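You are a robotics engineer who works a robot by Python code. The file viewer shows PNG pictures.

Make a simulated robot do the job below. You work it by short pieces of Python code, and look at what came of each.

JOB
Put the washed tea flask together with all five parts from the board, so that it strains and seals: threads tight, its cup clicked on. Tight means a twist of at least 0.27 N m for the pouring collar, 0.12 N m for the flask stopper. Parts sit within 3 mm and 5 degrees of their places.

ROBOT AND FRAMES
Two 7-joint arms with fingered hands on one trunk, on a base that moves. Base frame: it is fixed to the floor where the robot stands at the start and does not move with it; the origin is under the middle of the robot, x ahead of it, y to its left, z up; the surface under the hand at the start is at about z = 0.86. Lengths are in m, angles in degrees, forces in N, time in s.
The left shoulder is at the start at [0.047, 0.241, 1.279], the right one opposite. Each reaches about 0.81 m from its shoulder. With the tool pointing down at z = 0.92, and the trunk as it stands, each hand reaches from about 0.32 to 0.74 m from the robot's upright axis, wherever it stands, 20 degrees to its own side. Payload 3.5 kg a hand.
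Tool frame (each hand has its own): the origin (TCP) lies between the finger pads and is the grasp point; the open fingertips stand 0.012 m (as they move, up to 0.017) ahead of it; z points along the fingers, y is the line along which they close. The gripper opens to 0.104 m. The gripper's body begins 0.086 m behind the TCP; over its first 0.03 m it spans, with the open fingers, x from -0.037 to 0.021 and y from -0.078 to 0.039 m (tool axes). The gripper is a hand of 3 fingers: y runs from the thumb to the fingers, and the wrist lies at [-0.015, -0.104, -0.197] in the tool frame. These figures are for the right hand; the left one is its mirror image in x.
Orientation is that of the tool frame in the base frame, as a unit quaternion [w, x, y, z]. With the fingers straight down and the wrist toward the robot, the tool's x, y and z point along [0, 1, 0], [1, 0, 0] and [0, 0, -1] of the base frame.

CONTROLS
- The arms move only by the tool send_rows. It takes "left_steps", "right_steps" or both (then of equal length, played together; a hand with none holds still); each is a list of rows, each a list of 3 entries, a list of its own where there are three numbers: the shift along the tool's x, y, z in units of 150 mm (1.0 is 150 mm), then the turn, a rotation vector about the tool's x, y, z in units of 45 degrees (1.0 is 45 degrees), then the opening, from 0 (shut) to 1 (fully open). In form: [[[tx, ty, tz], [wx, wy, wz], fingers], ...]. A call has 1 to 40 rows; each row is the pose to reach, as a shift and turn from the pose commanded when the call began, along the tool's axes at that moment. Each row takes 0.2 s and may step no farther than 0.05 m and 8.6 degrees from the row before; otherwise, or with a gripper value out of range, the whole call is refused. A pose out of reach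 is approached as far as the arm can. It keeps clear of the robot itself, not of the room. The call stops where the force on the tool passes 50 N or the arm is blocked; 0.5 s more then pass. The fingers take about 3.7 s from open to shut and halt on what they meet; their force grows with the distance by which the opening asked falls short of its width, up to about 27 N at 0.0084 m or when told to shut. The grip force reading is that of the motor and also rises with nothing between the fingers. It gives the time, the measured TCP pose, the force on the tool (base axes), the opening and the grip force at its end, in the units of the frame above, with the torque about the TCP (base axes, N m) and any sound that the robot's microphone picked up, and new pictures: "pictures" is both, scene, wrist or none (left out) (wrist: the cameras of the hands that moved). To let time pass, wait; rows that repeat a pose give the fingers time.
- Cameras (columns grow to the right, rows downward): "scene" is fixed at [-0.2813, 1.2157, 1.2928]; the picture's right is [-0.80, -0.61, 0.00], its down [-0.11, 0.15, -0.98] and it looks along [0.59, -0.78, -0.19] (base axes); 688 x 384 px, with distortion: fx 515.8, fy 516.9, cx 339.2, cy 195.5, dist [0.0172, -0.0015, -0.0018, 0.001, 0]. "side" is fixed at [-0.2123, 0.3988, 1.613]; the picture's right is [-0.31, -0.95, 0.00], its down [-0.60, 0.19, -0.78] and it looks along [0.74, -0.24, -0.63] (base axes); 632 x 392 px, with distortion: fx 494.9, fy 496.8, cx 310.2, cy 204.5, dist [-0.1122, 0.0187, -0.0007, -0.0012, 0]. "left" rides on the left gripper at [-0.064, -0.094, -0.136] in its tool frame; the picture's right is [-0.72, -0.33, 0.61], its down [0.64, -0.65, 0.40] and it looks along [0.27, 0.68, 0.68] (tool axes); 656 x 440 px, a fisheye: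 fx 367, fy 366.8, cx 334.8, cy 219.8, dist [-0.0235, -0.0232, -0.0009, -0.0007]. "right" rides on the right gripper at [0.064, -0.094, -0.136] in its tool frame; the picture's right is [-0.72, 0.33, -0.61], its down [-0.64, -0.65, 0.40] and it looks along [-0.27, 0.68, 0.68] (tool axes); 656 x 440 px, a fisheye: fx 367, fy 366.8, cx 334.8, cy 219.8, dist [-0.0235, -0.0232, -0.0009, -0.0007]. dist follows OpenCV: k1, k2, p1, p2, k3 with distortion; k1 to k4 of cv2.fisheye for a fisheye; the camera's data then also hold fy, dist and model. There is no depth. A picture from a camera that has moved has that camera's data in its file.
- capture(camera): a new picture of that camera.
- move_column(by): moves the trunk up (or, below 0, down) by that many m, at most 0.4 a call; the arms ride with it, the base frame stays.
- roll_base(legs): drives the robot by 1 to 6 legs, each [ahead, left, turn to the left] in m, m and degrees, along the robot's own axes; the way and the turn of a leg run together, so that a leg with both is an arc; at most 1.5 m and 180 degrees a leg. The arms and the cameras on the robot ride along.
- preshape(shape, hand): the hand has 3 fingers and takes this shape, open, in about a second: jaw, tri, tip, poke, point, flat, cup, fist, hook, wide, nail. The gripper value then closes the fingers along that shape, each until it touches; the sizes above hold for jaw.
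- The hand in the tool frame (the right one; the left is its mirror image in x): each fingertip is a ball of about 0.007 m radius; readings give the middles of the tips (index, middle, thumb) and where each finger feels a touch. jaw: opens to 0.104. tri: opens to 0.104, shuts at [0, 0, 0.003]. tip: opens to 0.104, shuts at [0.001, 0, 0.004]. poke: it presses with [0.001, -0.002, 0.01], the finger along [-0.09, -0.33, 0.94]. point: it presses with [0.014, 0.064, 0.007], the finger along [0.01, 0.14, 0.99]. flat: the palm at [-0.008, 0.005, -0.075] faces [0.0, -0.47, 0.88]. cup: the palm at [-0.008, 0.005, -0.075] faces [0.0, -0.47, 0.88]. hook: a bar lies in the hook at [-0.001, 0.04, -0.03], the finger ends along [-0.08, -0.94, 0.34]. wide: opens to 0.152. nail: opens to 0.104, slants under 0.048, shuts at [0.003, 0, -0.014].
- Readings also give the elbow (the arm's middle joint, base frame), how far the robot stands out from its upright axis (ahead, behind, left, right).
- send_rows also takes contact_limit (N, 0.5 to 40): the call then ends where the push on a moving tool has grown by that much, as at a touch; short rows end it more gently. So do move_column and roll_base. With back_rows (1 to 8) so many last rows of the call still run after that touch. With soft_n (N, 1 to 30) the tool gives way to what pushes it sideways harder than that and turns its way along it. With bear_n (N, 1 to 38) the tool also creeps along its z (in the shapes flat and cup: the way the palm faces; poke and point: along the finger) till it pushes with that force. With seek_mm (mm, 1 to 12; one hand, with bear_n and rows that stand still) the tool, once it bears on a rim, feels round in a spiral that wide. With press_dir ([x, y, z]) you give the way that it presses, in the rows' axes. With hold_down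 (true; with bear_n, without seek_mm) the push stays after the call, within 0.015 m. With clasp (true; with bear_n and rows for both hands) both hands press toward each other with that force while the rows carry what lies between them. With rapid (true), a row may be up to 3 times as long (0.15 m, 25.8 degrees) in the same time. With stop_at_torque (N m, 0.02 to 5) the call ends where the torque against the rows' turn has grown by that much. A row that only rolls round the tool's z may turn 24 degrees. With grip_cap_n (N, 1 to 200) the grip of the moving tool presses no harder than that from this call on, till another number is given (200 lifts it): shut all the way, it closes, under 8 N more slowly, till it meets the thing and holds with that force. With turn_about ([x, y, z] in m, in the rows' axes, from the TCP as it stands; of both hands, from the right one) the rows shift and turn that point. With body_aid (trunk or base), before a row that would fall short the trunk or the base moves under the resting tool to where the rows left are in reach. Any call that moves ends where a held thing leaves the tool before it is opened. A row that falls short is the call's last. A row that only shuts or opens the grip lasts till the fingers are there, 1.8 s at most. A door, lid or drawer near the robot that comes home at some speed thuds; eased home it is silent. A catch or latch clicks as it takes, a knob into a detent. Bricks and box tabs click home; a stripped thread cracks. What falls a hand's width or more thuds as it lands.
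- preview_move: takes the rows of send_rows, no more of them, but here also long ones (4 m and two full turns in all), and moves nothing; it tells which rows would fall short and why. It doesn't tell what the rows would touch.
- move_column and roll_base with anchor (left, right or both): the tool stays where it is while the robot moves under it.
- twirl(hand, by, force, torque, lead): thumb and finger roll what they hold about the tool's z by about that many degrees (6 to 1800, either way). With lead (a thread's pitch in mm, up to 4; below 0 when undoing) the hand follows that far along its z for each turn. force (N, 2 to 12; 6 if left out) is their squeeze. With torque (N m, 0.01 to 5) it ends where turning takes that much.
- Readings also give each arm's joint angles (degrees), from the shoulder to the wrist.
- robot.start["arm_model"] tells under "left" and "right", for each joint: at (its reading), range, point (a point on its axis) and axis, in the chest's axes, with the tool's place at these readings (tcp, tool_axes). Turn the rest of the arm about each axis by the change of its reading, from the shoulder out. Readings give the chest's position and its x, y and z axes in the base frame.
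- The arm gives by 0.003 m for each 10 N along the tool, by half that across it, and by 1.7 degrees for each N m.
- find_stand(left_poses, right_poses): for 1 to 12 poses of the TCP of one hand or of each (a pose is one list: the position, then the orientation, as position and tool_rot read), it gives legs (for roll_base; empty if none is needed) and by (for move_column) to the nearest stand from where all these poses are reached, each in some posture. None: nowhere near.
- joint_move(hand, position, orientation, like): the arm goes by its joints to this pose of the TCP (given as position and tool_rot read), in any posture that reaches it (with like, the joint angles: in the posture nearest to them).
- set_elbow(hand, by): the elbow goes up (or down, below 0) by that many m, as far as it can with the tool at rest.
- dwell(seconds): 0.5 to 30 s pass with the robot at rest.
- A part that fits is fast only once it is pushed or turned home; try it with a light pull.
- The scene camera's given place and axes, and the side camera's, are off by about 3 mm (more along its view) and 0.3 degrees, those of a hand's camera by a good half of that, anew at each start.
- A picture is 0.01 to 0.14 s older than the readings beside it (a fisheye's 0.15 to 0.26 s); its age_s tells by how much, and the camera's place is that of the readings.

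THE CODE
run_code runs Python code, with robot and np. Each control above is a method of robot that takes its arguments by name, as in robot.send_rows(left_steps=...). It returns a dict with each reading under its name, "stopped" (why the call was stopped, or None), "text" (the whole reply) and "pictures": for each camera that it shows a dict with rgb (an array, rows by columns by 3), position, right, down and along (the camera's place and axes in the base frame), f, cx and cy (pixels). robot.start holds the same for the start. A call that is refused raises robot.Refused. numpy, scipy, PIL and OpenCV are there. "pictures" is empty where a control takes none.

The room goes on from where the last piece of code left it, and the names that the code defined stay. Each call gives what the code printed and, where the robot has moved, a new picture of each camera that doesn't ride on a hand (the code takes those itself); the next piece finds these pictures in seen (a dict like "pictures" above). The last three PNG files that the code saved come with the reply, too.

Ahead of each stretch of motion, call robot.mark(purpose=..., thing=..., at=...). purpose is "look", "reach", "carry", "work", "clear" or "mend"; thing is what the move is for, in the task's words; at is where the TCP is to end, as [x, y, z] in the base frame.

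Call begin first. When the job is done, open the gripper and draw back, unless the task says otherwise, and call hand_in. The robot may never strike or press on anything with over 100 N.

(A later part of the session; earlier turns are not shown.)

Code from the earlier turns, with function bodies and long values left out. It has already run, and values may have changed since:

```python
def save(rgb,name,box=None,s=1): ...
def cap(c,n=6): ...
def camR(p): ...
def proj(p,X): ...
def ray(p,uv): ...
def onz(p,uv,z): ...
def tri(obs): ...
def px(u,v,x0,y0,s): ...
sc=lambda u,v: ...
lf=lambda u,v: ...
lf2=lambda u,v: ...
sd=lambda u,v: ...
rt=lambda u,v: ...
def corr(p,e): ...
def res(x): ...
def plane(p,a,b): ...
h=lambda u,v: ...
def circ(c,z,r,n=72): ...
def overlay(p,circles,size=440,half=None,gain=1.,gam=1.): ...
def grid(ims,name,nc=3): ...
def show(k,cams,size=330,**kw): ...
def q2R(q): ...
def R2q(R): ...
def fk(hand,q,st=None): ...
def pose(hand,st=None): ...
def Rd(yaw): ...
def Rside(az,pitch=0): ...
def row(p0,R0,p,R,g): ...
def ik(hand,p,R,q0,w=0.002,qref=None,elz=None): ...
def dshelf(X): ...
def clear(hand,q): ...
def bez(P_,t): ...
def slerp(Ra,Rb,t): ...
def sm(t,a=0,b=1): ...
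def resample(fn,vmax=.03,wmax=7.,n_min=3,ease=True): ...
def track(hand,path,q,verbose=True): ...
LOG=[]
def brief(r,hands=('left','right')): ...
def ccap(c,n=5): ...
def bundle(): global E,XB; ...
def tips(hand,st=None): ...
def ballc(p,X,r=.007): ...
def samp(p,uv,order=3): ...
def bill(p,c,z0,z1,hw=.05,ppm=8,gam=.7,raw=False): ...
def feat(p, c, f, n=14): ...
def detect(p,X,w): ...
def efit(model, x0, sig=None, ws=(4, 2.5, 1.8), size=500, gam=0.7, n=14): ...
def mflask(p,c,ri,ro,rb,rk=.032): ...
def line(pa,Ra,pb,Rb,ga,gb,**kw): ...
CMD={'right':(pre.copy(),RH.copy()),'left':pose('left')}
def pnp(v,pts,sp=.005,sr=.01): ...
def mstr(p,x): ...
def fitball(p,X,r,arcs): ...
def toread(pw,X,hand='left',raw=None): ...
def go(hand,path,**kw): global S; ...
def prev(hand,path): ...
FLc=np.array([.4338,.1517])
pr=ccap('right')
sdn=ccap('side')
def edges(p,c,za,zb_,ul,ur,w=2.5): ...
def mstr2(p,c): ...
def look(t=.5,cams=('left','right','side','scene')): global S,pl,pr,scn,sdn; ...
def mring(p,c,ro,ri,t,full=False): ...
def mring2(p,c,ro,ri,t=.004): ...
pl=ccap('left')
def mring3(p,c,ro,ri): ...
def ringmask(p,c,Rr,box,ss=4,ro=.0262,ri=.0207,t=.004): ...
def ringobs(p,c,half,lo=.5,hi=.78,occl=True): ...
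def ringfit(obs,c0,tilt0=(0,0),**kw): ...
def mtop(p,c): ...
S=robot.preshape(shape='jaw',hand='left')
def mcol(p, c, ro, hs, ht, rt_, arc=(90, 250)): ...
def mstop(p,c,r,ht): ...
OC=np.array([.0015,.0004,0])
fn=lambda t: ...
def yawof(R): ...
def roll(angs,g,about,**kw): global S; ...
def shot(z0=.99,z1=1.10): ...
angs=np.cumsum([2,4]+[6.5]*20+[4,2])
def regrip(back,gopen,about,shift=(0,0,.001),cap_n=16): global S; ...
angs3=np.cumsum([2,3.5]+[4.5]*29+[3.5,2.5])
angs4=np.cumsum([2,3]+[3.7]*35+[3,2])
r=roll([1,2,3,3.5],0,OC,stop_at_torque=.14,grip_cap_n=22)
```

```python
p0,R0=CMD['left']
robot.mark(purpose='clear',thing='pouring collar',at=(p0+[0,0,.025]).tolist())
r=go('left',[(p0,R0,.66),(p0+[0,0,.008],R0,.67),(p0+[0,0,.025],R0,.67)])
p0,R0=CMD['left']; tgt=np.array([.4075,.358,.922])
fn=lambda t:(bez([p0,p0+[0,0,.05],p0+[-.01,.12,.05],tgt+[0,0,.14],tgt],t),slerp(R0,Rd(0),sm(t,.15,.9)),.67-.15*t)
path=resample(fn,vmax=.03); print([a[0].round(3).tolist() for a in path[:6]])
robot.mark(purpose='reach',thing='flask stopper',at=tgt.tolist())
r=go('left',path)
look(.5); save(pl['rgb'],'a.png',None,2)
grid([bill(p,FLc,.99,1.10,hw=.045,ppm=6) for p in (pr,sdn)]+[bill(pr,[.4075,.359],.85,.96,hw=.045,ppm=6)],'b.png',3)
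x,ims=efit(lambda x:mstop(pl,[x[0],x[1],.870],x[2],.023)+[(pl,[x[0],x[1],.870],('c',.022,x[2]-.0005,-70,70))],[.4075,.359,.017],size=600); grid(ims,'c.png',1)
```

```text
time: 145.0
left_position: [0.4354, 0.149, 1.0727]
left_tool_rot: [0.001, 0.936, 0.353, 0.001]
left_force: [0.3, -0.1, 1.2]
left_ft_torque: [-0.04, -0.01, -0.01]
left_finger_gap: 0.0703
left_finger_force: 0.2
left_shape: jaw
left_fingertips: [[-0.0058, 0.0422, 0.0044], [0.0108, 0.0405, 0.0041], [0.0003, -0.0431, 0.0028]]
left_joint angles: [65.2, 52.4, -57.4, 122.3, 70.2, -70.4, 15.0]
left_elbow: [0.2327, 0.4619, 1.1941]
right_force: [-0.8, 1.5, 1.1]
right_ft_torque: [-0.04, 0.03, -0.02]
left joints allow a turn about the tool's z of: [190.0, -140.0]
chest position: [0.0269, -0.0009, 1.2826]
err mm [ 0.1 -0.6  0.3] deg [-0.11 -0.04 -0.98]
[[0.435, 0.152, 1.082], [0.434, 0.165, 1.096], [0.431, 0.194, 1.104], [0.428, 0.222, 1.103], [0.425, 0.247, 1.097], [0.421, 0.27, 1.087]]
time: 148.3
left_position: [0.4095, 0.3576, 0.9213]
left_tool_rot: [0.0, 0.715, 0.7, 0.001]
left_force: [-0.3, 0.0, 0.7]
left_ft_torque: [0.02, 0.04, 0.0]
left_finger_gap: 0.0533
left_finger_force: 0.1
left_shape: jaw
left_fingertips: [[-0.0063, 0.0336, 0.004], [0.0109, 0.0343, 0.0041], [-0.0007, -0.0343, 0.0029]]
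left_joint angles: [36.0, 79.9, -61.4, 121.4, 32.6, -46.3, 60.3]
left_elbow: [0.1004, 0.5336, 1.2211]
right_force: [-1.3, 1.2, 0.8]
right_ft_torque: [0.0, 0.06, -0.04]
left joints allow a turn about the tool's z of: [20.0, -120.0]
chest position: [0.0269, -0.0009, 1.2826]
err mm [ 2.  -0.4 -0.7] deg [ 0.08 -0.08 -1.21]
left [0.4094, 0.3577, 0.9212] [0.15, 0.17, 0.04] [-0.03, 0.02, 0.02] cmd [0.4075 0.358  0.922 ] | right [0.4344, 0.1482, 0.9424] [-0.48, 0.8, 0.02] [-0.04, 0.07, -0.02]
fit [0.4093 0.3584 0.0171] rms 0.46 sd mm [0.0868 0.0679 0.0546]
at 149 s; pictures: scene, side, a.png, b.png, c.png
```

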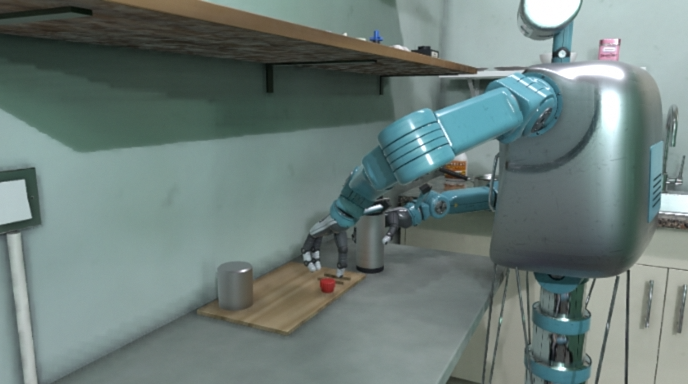

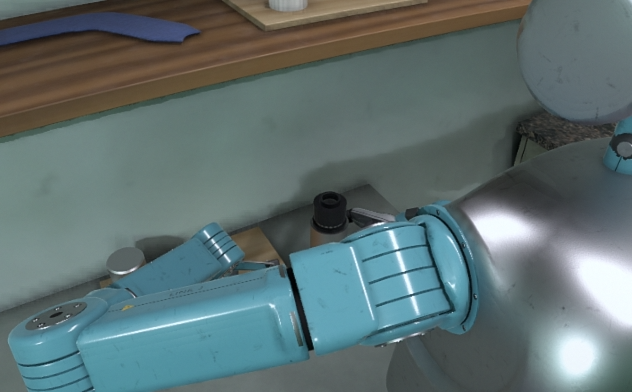

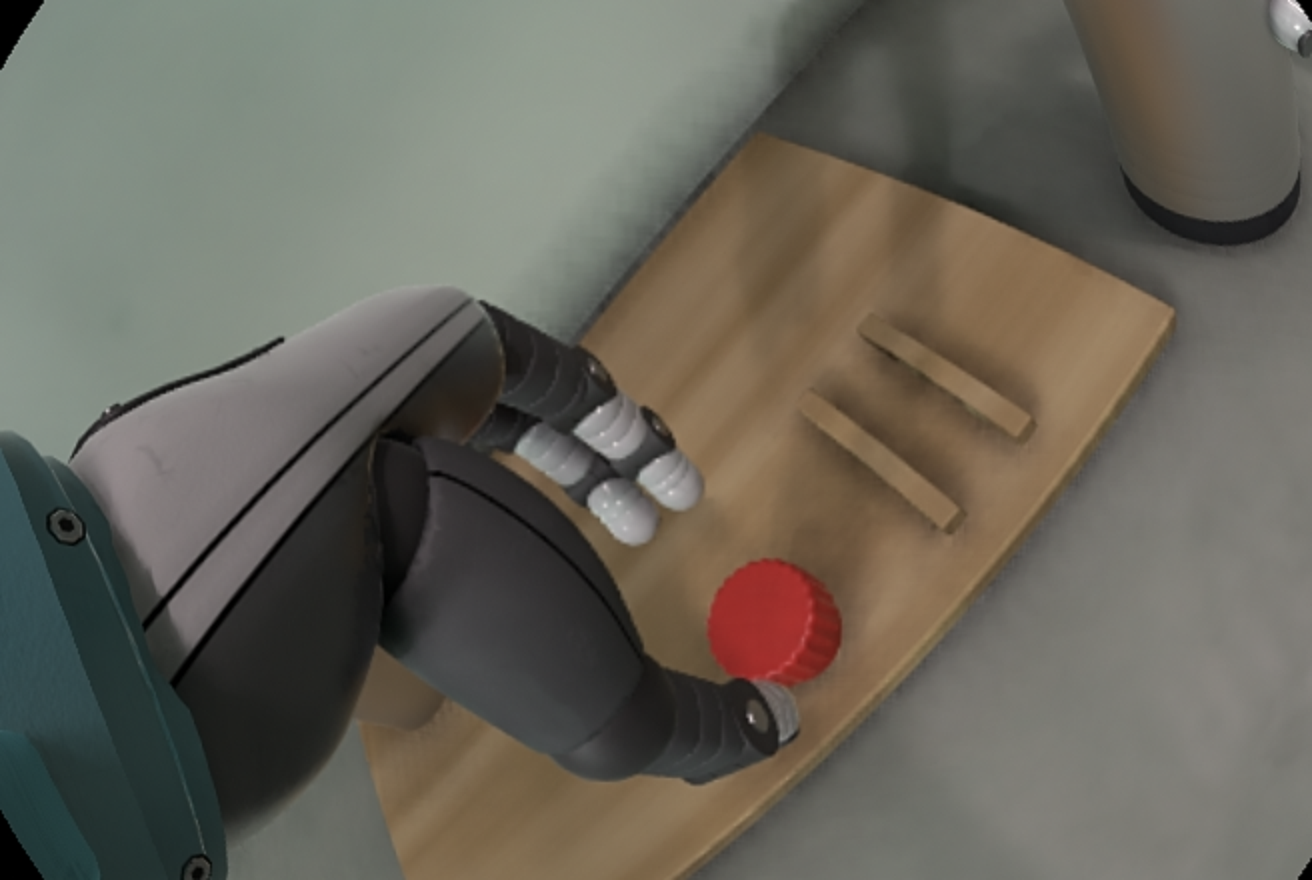

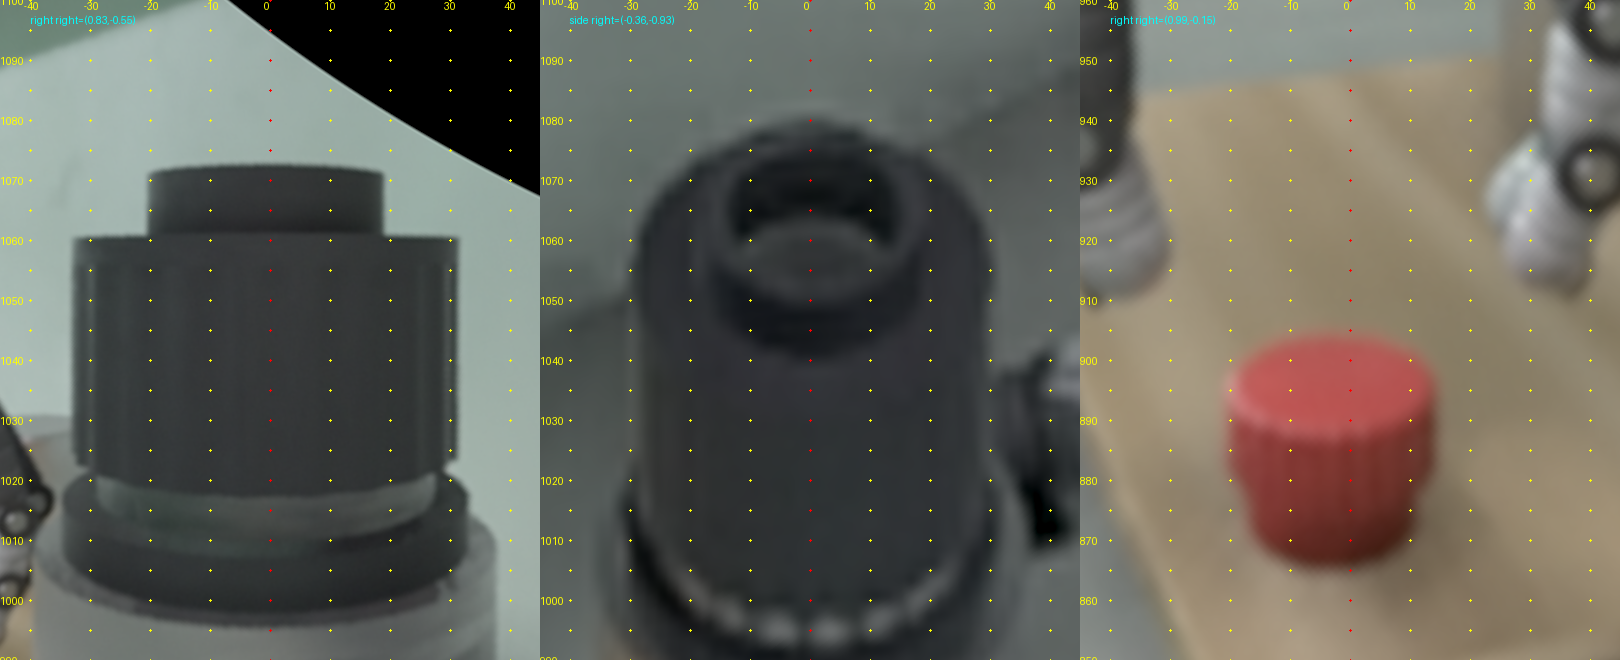

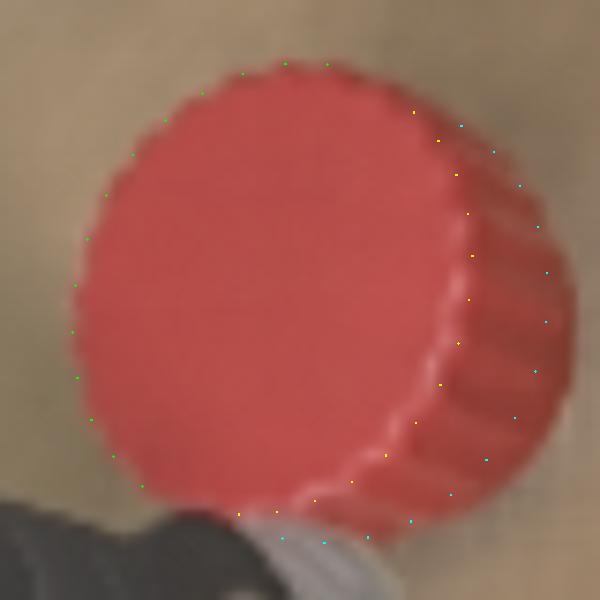

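```python
CMD['left']=pose('left'); p0,R0=CMD['left']
g=np.array([.4092,.3584,.8897])-Rd(0)@[.0014,-.0003,0]
robot.mark(purpose='reach',thing='flask stopper',at=g.tolist())
r=go('left',line(p0,R0,g,Rd(0),.52,.42,vmax=.011)+[(g,Rd(0),0)],grip_cap_n=15)
look(0); save(pl['rgb'],'a.png',(240,180,480,420),4)
bill(pr,[.4075,.359],.85,.96,hw=.045,ppm=6).save('b.png')
x,ims=efit(lambda x:[(pl,[x[0],x[1],.870],f) for f in (('c',.022,.0166,-40,70),('c',.022,.0171,90,230))],[.4092,.3584],size=450)
p,R=pose('left'); print(R.T@(np.r_[x,.870]-p))
```

```text
time: 152.0
left_position: [0.4099, 0.3571, 0.8904]
left_tool_rot: [-0.001, 0.706, 0.708, -0.004]
left_force: [0.2, -0.5, -0.4]
left_ft_torque: [-0.01, -0.02, 0.01]
left_finger_gap: 0.0285
left_finger_force: 11.7
left_shape: jaw
left_fingertips: [[-0.0058, 0.0197, 0.0039], [0.011, 0.0198, 0.0027], [0.0001, -0.0232, 0.0026]]
left_touch: [[-0.0043, 0.0149, 0.0035], [0.0091, 0.0153, 0.0038], [-0.0004, -0.0183, 0.003]]
left_joint angles: [36.0, 76.7, -65.6, 117.5, 27.3, -44.8, 64.5]
left_elbow: [0.1092, 0.5302, 1.2062]
right_force: [0.0, 1.4, 0.9]
right_ft_torque: [-0.01, 0.03, 0.03]
left joints allow a turn about the tool's z of: [20.0, -130.0]
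chest position: [0.0269, -0.0009, 1.2829]
err mm [0.4 0.1 0.7] deg [-0.24  0.41  0.16]
left [0.4099, 0.3571, 0.8904] None [-0.01, -0.02, 0.01] cmd [0.4095 0.357  0.8897] | right [0.4344, 0.1483, 0.9426] None [-0.01, 0.03, 0.03]
fit [0.4094 0.3597] rms 0.64 sd mm [0.0934 0.0826]
[ 0.0026 -0.0004  0.0204]
at 152 s; pictures: scene, side, a.png, b.png
```

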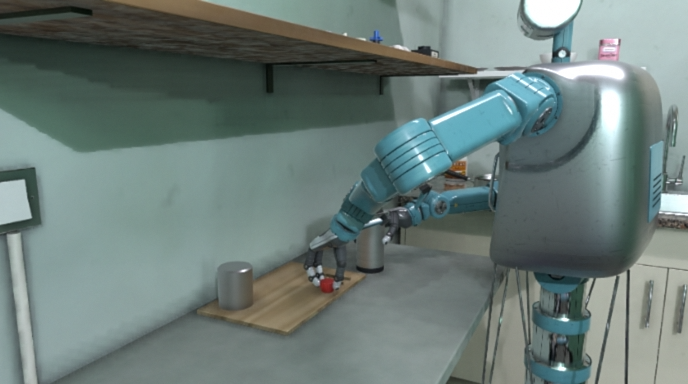

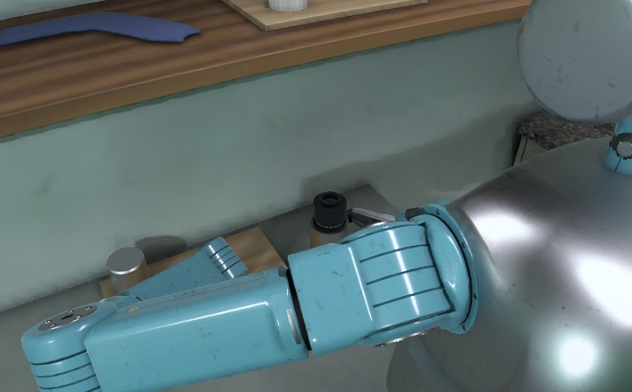

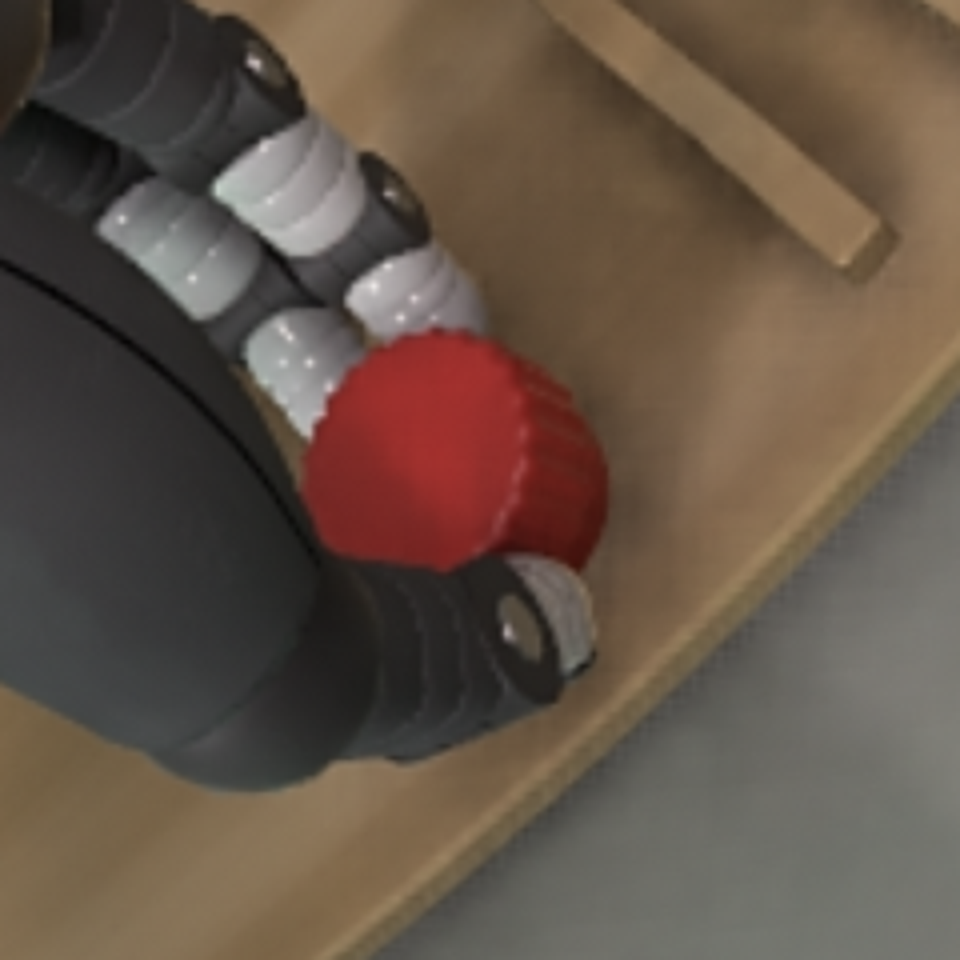

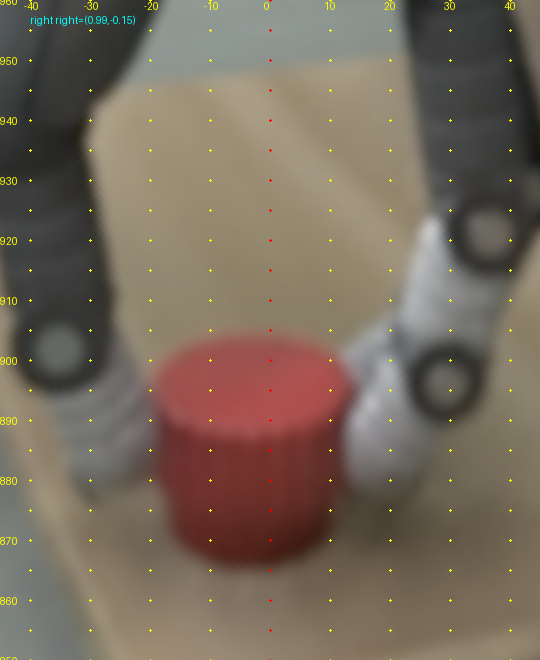

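```python
OS=np.array([.0023,-.001,0]); AX=np.array([.4347,.150])
p0,R0=CMD['left']; tgt=np.r_[AX,1.095]-R0@OS
fn=lambda t:(bez([p0,p0+[0,0,.14],tgt+[-.02,.16,.012],tgt+[0,.04,.016],tgt],t),R0,0)
path=resample(fn,vmax=.032); print([a[0].round(3).tolist() for a in path[-7:]])
o=track('left',path,np.array(S['left_joint angles']),False); print([round(float(a[2]),3) for a in o],o[-1][3][3])
robot.mark(purpose='carry',thing='flask stopper',at=tgt.tolist())
r=go('left',path)
look(.5); shot(1.01,1.13)
```

```text
[[0.42, 0.282, 1.075], [0.424, 0.256, 1.089], [0.428, 0.227, 1.097], [0.431, 0.198, 1.101], [0.434, 0.173, 1.101], [0.435, 0.156, 1.098], [0.436, 0.148, 1.095]]
[0.154, 0.148, 0.142, 0.134, 0.117, 0.098, 0.076, 0.058, 0.044, 0.035, 0.032, 0.032, 0.035, 0.038] [0.2762 0.4259 1.2142]
time: 155.2
left_position: [0.4377, 0.1475, 1.0934]
left_tool_rot: [-0.001, 0.706, 0.708, -0.005]
left_force: [-0.1, 0.2, -0.7]
left_ft_torque: [0.04, 0.03, -0.01]
left_finger_gap: 0.0274
left_finger_force: 14.9
left_shape: jaw
left_fingertips: [[-0.0058, 0.0197, 0.0039], [0.0105, 0.0188, 0.0023], [0.0001, -0.0232, 0.0026]]
left_touch: [[-0.0043, 0.0142, 0.0035], [0.009, 0.0142, 0.004], [0.0002, -0.017, 0.0025]]
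left_joint angles: [69.6, 40.5, -59.9, 129.9, 46.3, -103.5, 71.8]
left_elbow: [0.2739, 0.4149, 1.1895]
right_force: [0.8, -0.3, 0.1]
right_ft_torque: [0.02, 0.02, -0.01]
left joints allow a turn about the tool's z of: [230.0, -100.0]
chest position: [0.0259, -0.0002, 1.2825]
err mm [ 2.  -0.2 -1.6] deg [-0.32  0.49  0.16]
left [0.4376, 0.1478, 1.0934] [-0.18, -0.2, -0.47] [0.03, -0.01, 0.0] cmd [0.4357 0.1477 1.095 ] | right [0.4346, 0.148, 0.9425] [-0.26, 0.31, 0.58] [-0.03, 0.0, 0.01]
at 156 s; pictures: scene, side, b.png
```

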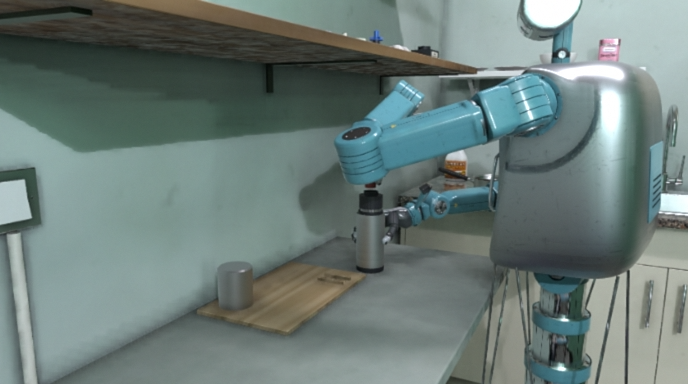

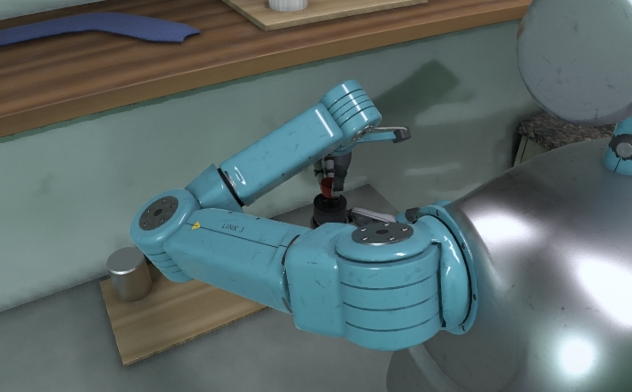

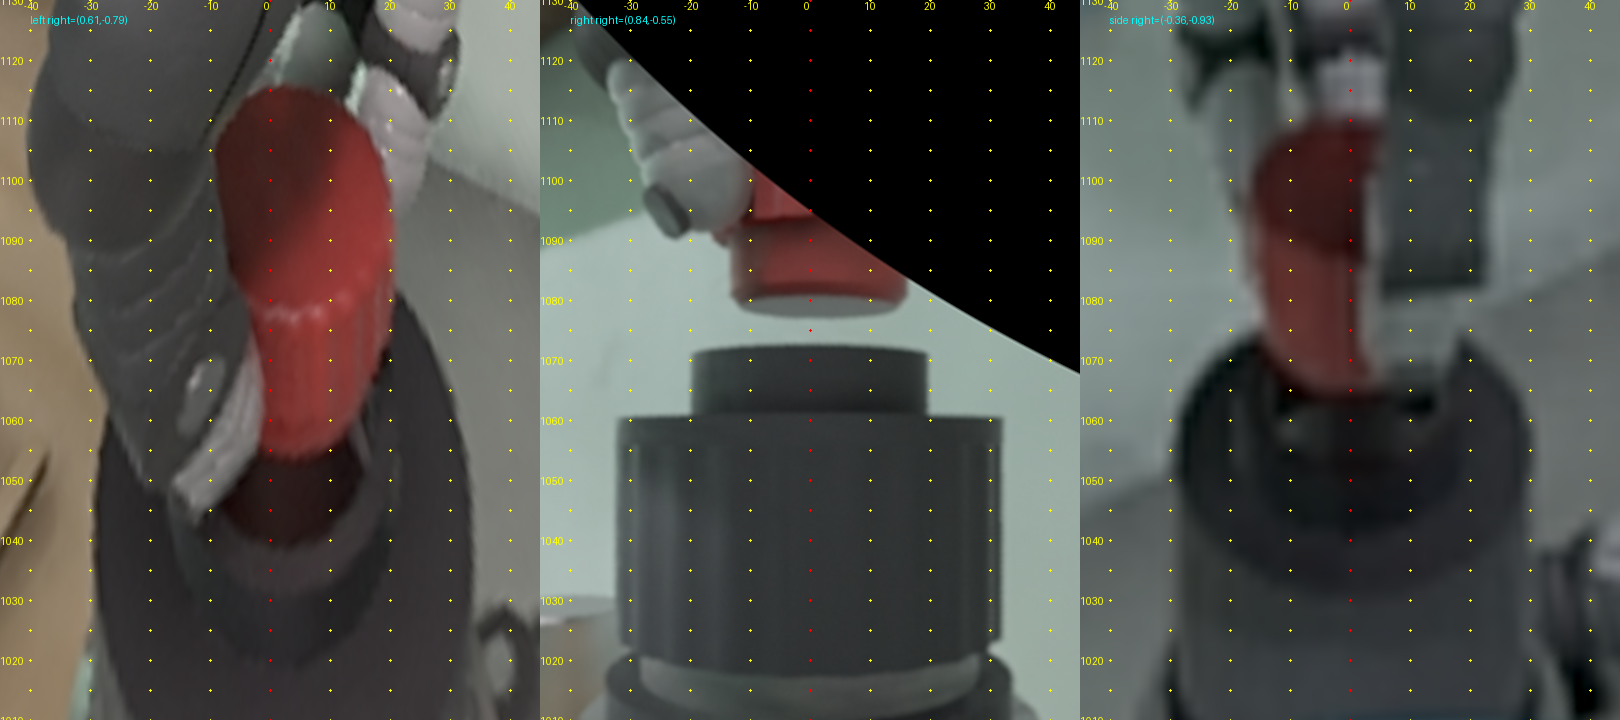

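```python
CMD['left']=pose('left'); p0,R0=CMD['left']; a=p0+[-.0018,.0006,0]; R1=slerp(R0,Rd(0),.7)
path=[(a-[0,0,z],R1,0) for z in (.002,.0045,.007,.009,.011,.0125,.014,.0155,.017,.0185,.020,.0215)]
robot.mark(purpose='carry',thing='flask stopper',at=(a-[0,0,.015]).tolist())
r=go('left',path,contact_limit=3)
look(0); shot(1.01,1.13)
```

```text
time: 158.0
left_position: [0.4353, 0.1497, 1.0829]
left_tool_rot: [0.001, 0.706, 0.709, 0.0]
left_force: [-0.6, -1.2, -0.4]
left_ft_torque: [-0.01, 0.02, 0.05]
left_finger_gap: 0.0273
left_finger_force: 14.4
left_shape: jaw
left_fingertips: [[-0.0058, 0.0197, 0.0039], [0.0102, 0.0201, 0.0033], [0.0014, -0.0221, 0.0039]]
left_touch: [[-0.0038, 0.015, 0.0039], [0.0092, 0.0153, 0.0035], [0.0016, -0.0169, 0.0025]]
left_joint angles: [67.9, 41.1, -61.0, 130.8, 43.9, -102.5, 72.1]
left_elbow: [0.2702, 0.423, 1.1852]
right_force: [0.2, 0.9, 0.4]
right_ft_torque: [-0.01, -0.06, 0.0]
left joints allow a turn about the tool's z of: [240.0, -120.0]
chest position: [0.0258, -0.0002, 1.2825]
stopped in row 9 (left hand): the force on the tool changed by as much as was asked; the commanded pose now lies on the row's line, as far along as the tool got
(cmd resynced)
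err mm [-0.5  1.3 11. ] deg [-0.01 -0.2   0.19]
left [0.4353, 0.1497, 1.0829] None [-0.01, 0.02, 0.05] cmd [0.4353 0.1497 1.0829] | right [0.4347, 0.148, 0.9426] None [-0.01, -0.06, 0.0]
at 158 s; pictures: scene, side, b.png
```

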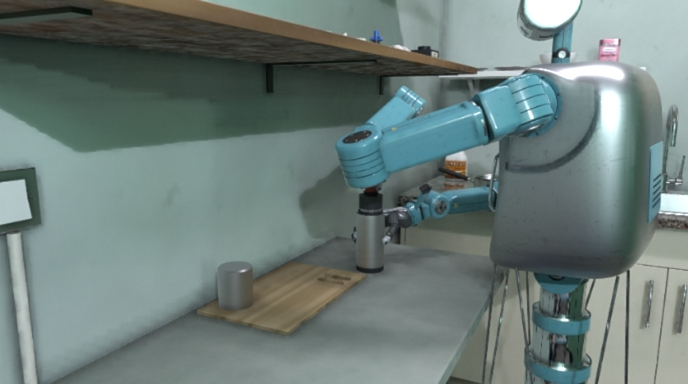

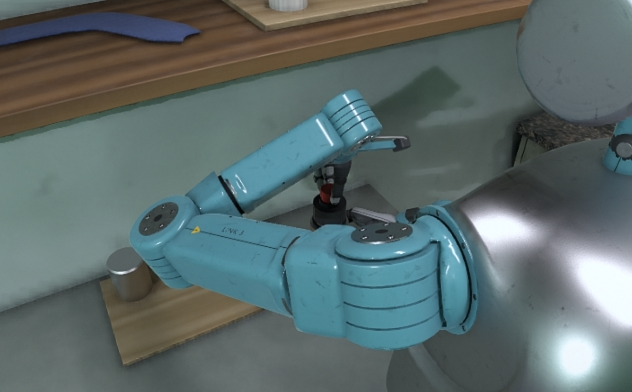

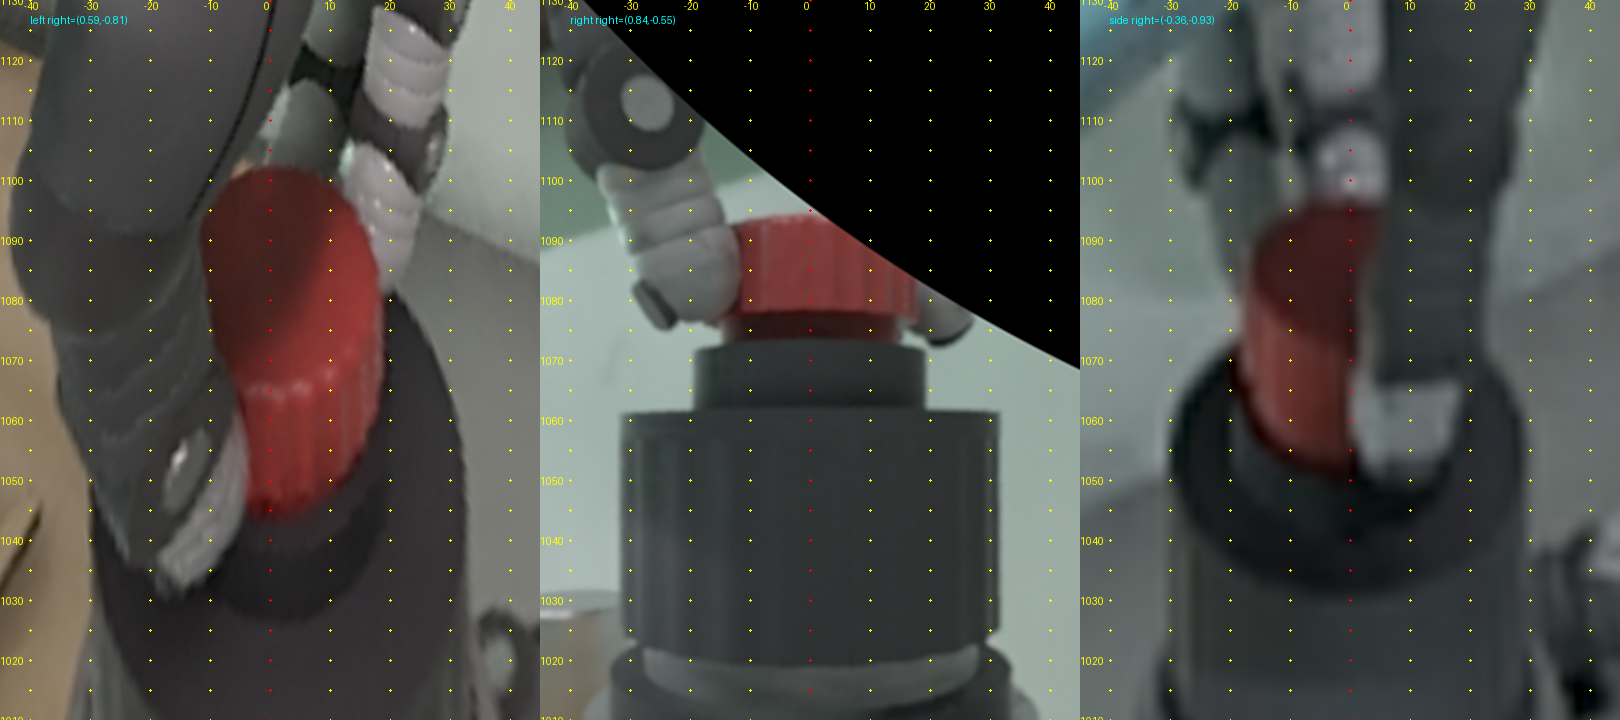

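```python
def roll(angs,g,about,shift=(0,0,0),**kw):
    global S
    p0,R0=pose('left'); sh=R0.T@np.array(shift)/.15
    rows=[[(sh*min(1,(i+1)/4)).tolist(),[0,0,float(a)/45],float(g)] for i,a in enumerate(angs)]
    r=robot.send_rows(left_steps=rows,turn_about=[float(v) for v in about],**kw); S=r; LOG.append(r); brief(r,('left',))
    CMD['left']=pose('left'); p,R=pose('left'); print('yaw',round(yawof(R),1),'axis',p+R@about,'z',R[:,2]); return r
robot.mark(purpose='work',thing='flask stopper',at=S['left_position'])
r=roll(angs,0,OS,shift=(0,-.0008,0),bear_n=3,stop_at_torque=.11,grip_cap_n=14)
look(0); shot(1.01,1.13)
```

```text
time: 163.2
left_position: [0.4334, 0.1517, 1.079]
left_tool_rot: [0.002, 0.899, -0.438, 0.002]
left_force: [0.7, -1.5, 2.0]
left_ft_torque: [-0.07, 0.0, 0.01]
left_finger_gap: 0.0282
left_finger_force: 14.0
left_shape: jaw
left_fingertips: [[-0.0043, 0.0197, 0.0035], [0.0104, 0.0197, 0.0038], [0.0013, -0.0238, 0.0021]]
left_touch: [[-0.0036, 0.0142, 0.0041], [0.0092, 0.0149, 0.0034], [0.0008, -0.017, 0.0027]]
left_joint angles: [74.6, 29.8, -58.4, 81.1, 107.8, -109.0, -86.2]
left_elbow: [0.3099, 0.3682, 1.2023]
right_force: [-0.6, 2.9, 0.1]
right_ft_torque: [-0.03, 0.02, -0.04]
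left joints allow a turn about the tool's z of: [100.0, -260.0]
chest position: [0.0257, -0.0003, 1.2825]
yaw 142.0 axis [0.4356 0.1505 1.079 ] z [ 0.0018 -0.0053 -1.    ]
left [0.4334, 0.1517, 1.079] None [-0.07, 0.0, 0.01] cmd [0.4334 0.1517 1.079 ] | right [0.4337, 0.1484, 0.942] None [-0.03, 0.02, -0.04]
at 163 s; pictures: scene, side, b.png
```

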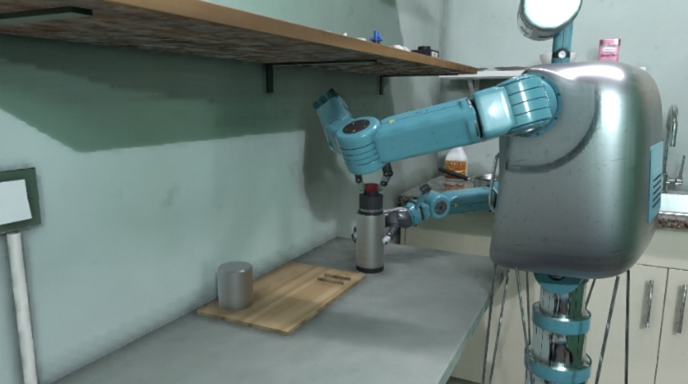

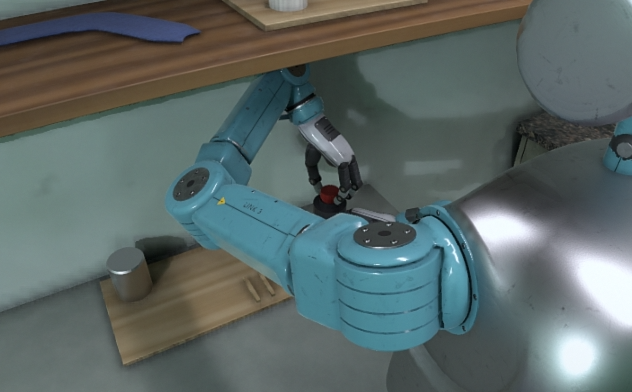

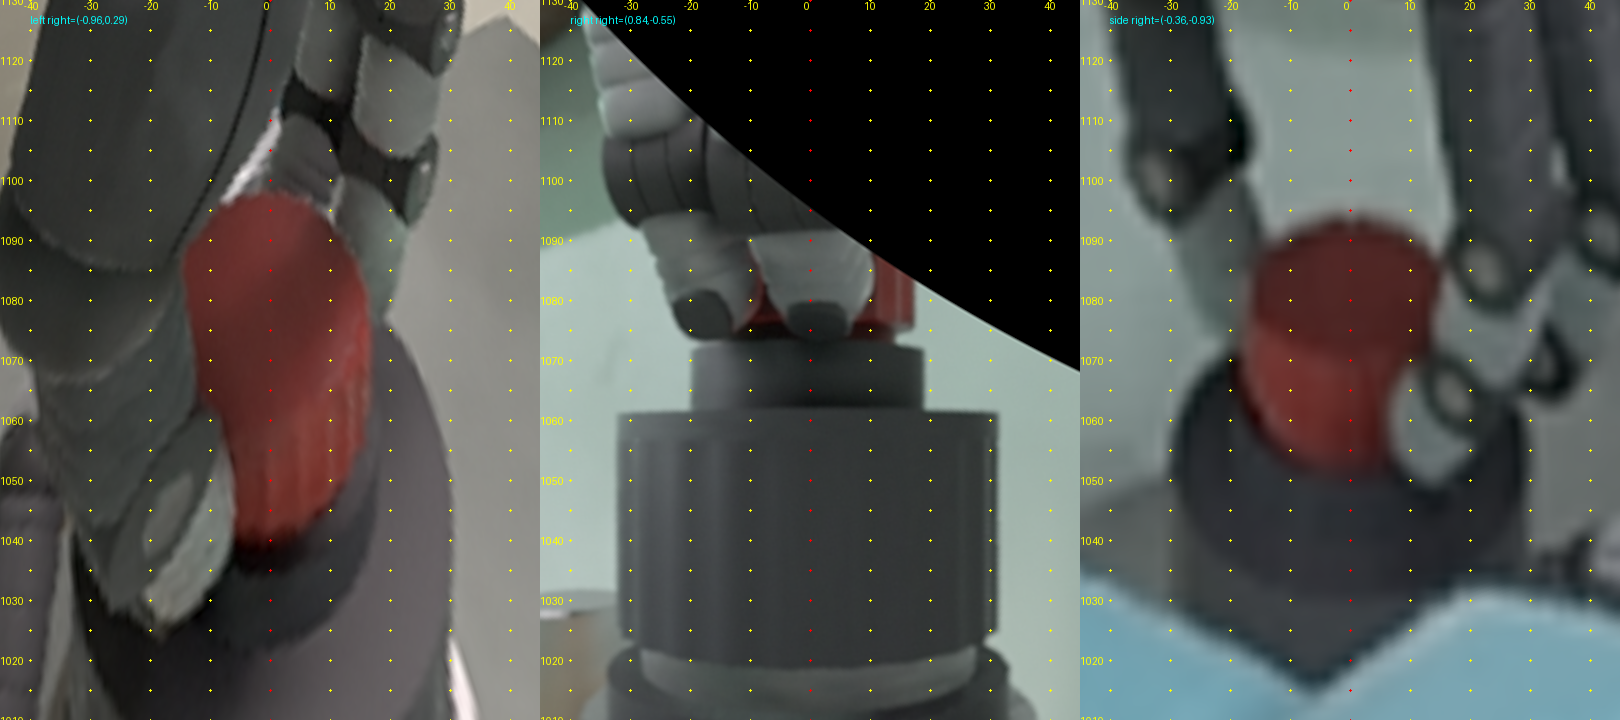

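```python
r=regrip(142,.43,OS,shift=(0,-.0007,.0038),cap_n=14)
if not r['stopped'] and r['left_finger_force']>8:
    r=roll(angs3,0,OS,bear_n=3,stop_at_torque=.11,grip_cap_n=14)
look(0); shot(1.01,1.13)
```

```text
time: 168.7
left_position: [0.4365, 0.1487, 1.0817]
left_tool_rot: [0.0, 0.707, 0.707, -0.001]
left_force: [1.5, -0.2, 0.5]
left_ft_torque: [-0.01, 0.04, 0.04]
left_finger_gap: 0.0269
left_finger_force: 10.3
left_shape: jaw
left_fingertips: [[-0.0066, 0.0189, 0.0036], [0.0105, 0.0192, 0.0037], [0.0004, -0.0237, 0.0034]]
left_touch: [[-0.0047, 0.015, 0.0044], [0.009, 0.0139, 0.0035], [0.0005, -0.0179, 0.0032]]
left_joint angles: [70.3, 42.1, -63.6, 130.6, 45.1, -100.7, 73.4]
left_elbow: [0.271, 0.4234, 1.1938]
right_force: [-0.9, 0.3, 0.8]
right_ft_torque: [-0.02, -0.07, -0.03]
left joints allow a turn about the tool's z of: [240.0, -120.0]
chest position: [0.0259, -0.0002, 1.2827]
yaw 0.0 axis [0.4355 0.151  1.0817]
time: 175.6
left_position: [0.4325, 0.1515, 1.0802]
left_tool_rot: [0.003, 0.899, -0.438, 0.001]
left_force: [0.8, -1.9, 2.5]
left_ft_torque: [-0.02, 0.03, 0.04]
left_finger_gap: 0.0258
left_finger_force: 14.2
left_shape: jaw
left_fingertips: [[-0.0066, 0.0175, 0.0036], [0.0116, 0.0178, 0.004], [-0.0002, -0.0224, 0.0019]]
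left_touch: [[-0.005, 0.0144, 0.0036], [0.0089, 0.0142, 0.0039], [0.0006, -0.0177, 0.0029]]
left_joint angles: [75.5, 30.1, -59.8, 80.9, 109.0, -108.2, -86.2]
left_elbow: [0.3086, 0.3701, 1.2051]
right_force: [-1.7, 1.2, -0.2]
right_ft_torque: [-0.04, -0.07, -0.02]
left joints allow a turn about the tool's z of: [90.0, -260.0]
chest position: [0.0259, -0.0005, 1.2827]
yaw 142.0 axis [0.4347 0.1503 1.0802] z [-0.0008 -0.0063 -1.    ]
left [0.4325, 0.1515, 1.0802] None [-0.02, 0.03, 0.04] cmd [0.4325 0.1515 1.0802] | right [0.4339, 0.1484, 0.9417] None [-0.04, -0.07, -0.02]
at 176 s; pictures: scene, side, b.png
```

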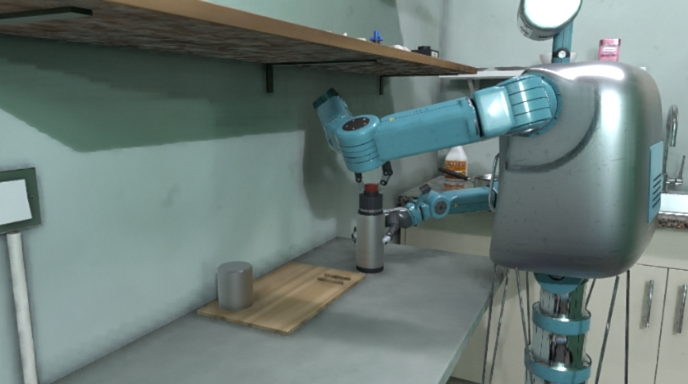

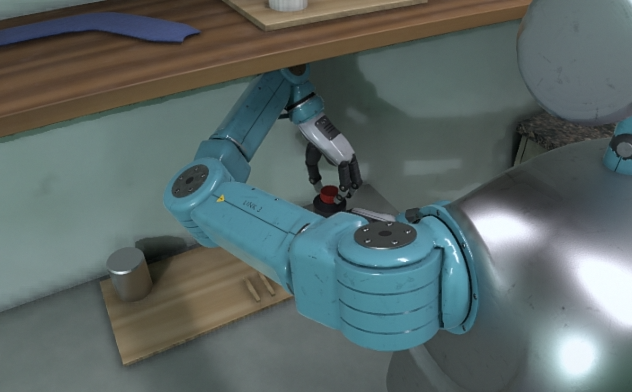

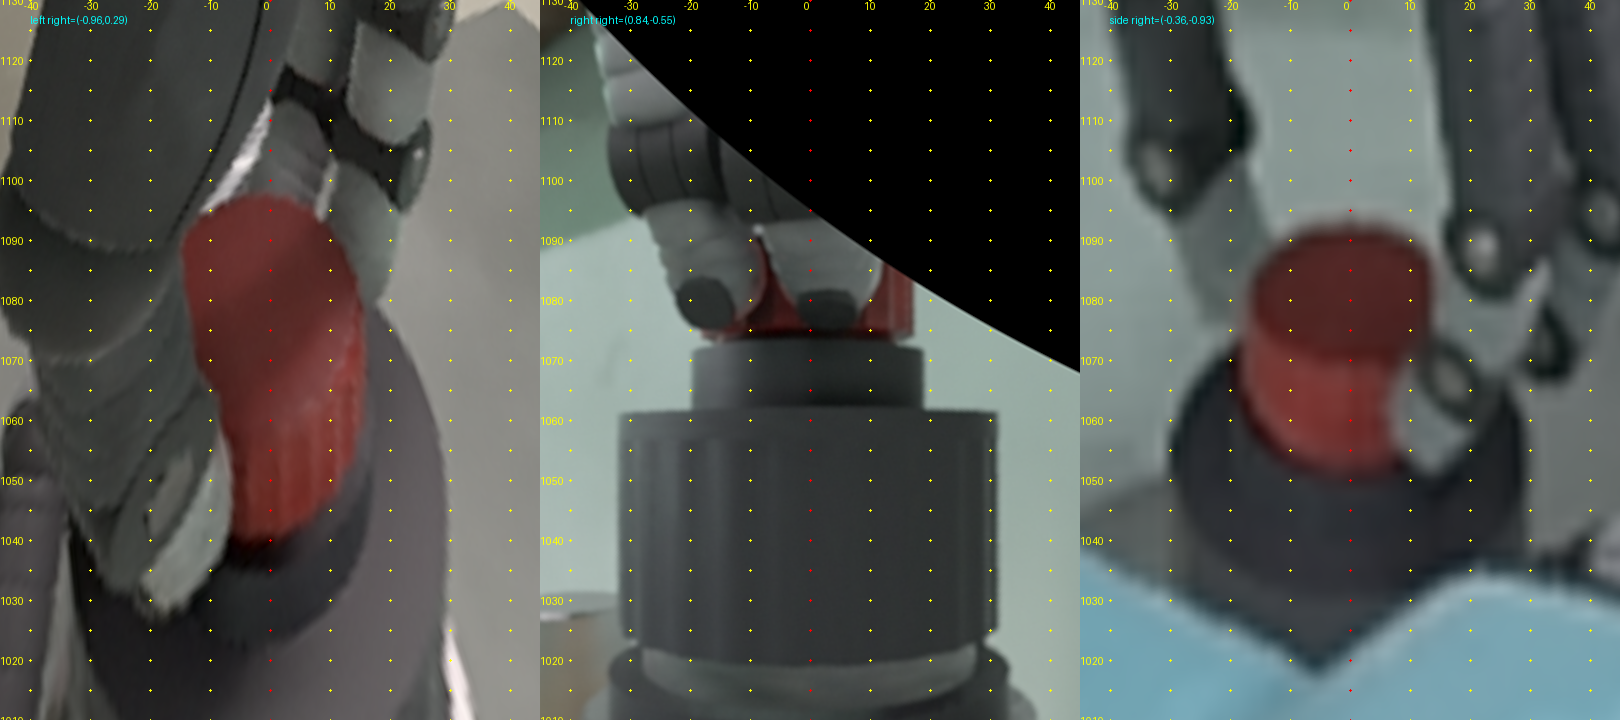

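```python
r=regrip(142,.43,OS,shift=(0.0003,-.0005,.002),cap_n=14)
if not r['stopped'] and r['left_finger_force']>8:
    r=roll(angs3,0,OS,bear_n=3,stop_at_torque=.11,grip_cap_n=14)
look(0); shot(1.01,1.13)
```

```text
time: 181.1
left_position: [0.4346, 0.1483, 1.082]
left_tool_rot: [0.001, 0.707, 0.707, 0.002]
left_force: [0.4, -0.7, 1.8]
left_ft_torque: [-0.02, -0.01, -0.01]
left_finger_gap: 0.0252
left_finger_force: 11.0
left_shape: jaw
left_fingertips: [[-0.0066, 0.0175, 0.0036], [0.011, 0.0204, 0.0041], [-0.0002, -0.0224, 0.0019]]
left_touch: [[-0.0039, 0.0138, 0.0041], [0.0088, 0.0133, 0.0032], [-0.0003, -0.0178, 0.0032]]
left_joint angles: [72.1, 42.6, -65.9, 130.9, 45.4, -99.8, 74.7]
left_elbow: [0.2747, 0.4249, 1.2027]
right_force: [-1.5, 1.0, 0.6]
right_ft_torque: [0.01, -0.07, 0.01]
left joints allow a turn about the tool's z of: [240.0, -120.0]
chest position: [0.0258, -0.0002, 1.2828]
yaw 0.0 axis [0.4336 0.1506 1.082 ]
time: 188.2
left_position: [0.4317, 0.1505, 1.0807]
left_tool_rot: [0.001, 0.899, -0.438, 0.0]
left_force: [-0.3, -0.7, 2.9]
left_ft_torque: [0.0, 0.08, 0.02]
left_finger_gap: 0.0249
left_finger_force: 14.0
left_shape: jaw
left_fingertips: [[-0.0066, 0.0175, 0.0036], [0.0114, 0.0187, 0.0036], [-0.0002, -0.0224, 0.0019]]
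left_touch: [[-0.0044, 0.0137, 0.0043], [0.0089, 0.0135, 0.0044], [0.0017, -0.0178, 0.0029]]
left_joint angles: [76.4, 30.4, -61.3, 80.8, 109.9, -107.4, -86.6]
left_elbow: [0.3109, 0.3701, 1.2077]
right_force: [0.0, 0.2, 0.8]
right_ft_torque: [-0.02, 0.02, -0.03]
left joints allow a turn about the tool's z of: [100.0, -260.0]
chest position: [0.0256, -0.0002, 1.2828]
yaw 142.0 axis [0.4339 0.1493 1.0807] z [-0.0009 -0.0018 -1.    ]
left [0.4317, 0.1505, 1.0807] None [0.0, 0.08, 0.02] cmd [0.4317 0.1505 1.0807] | right [0.4339, 0.1483, 0.9422] None [-0.02, 0.02, -0.03]
at 188 s; pictures: scene, side, b.png
```

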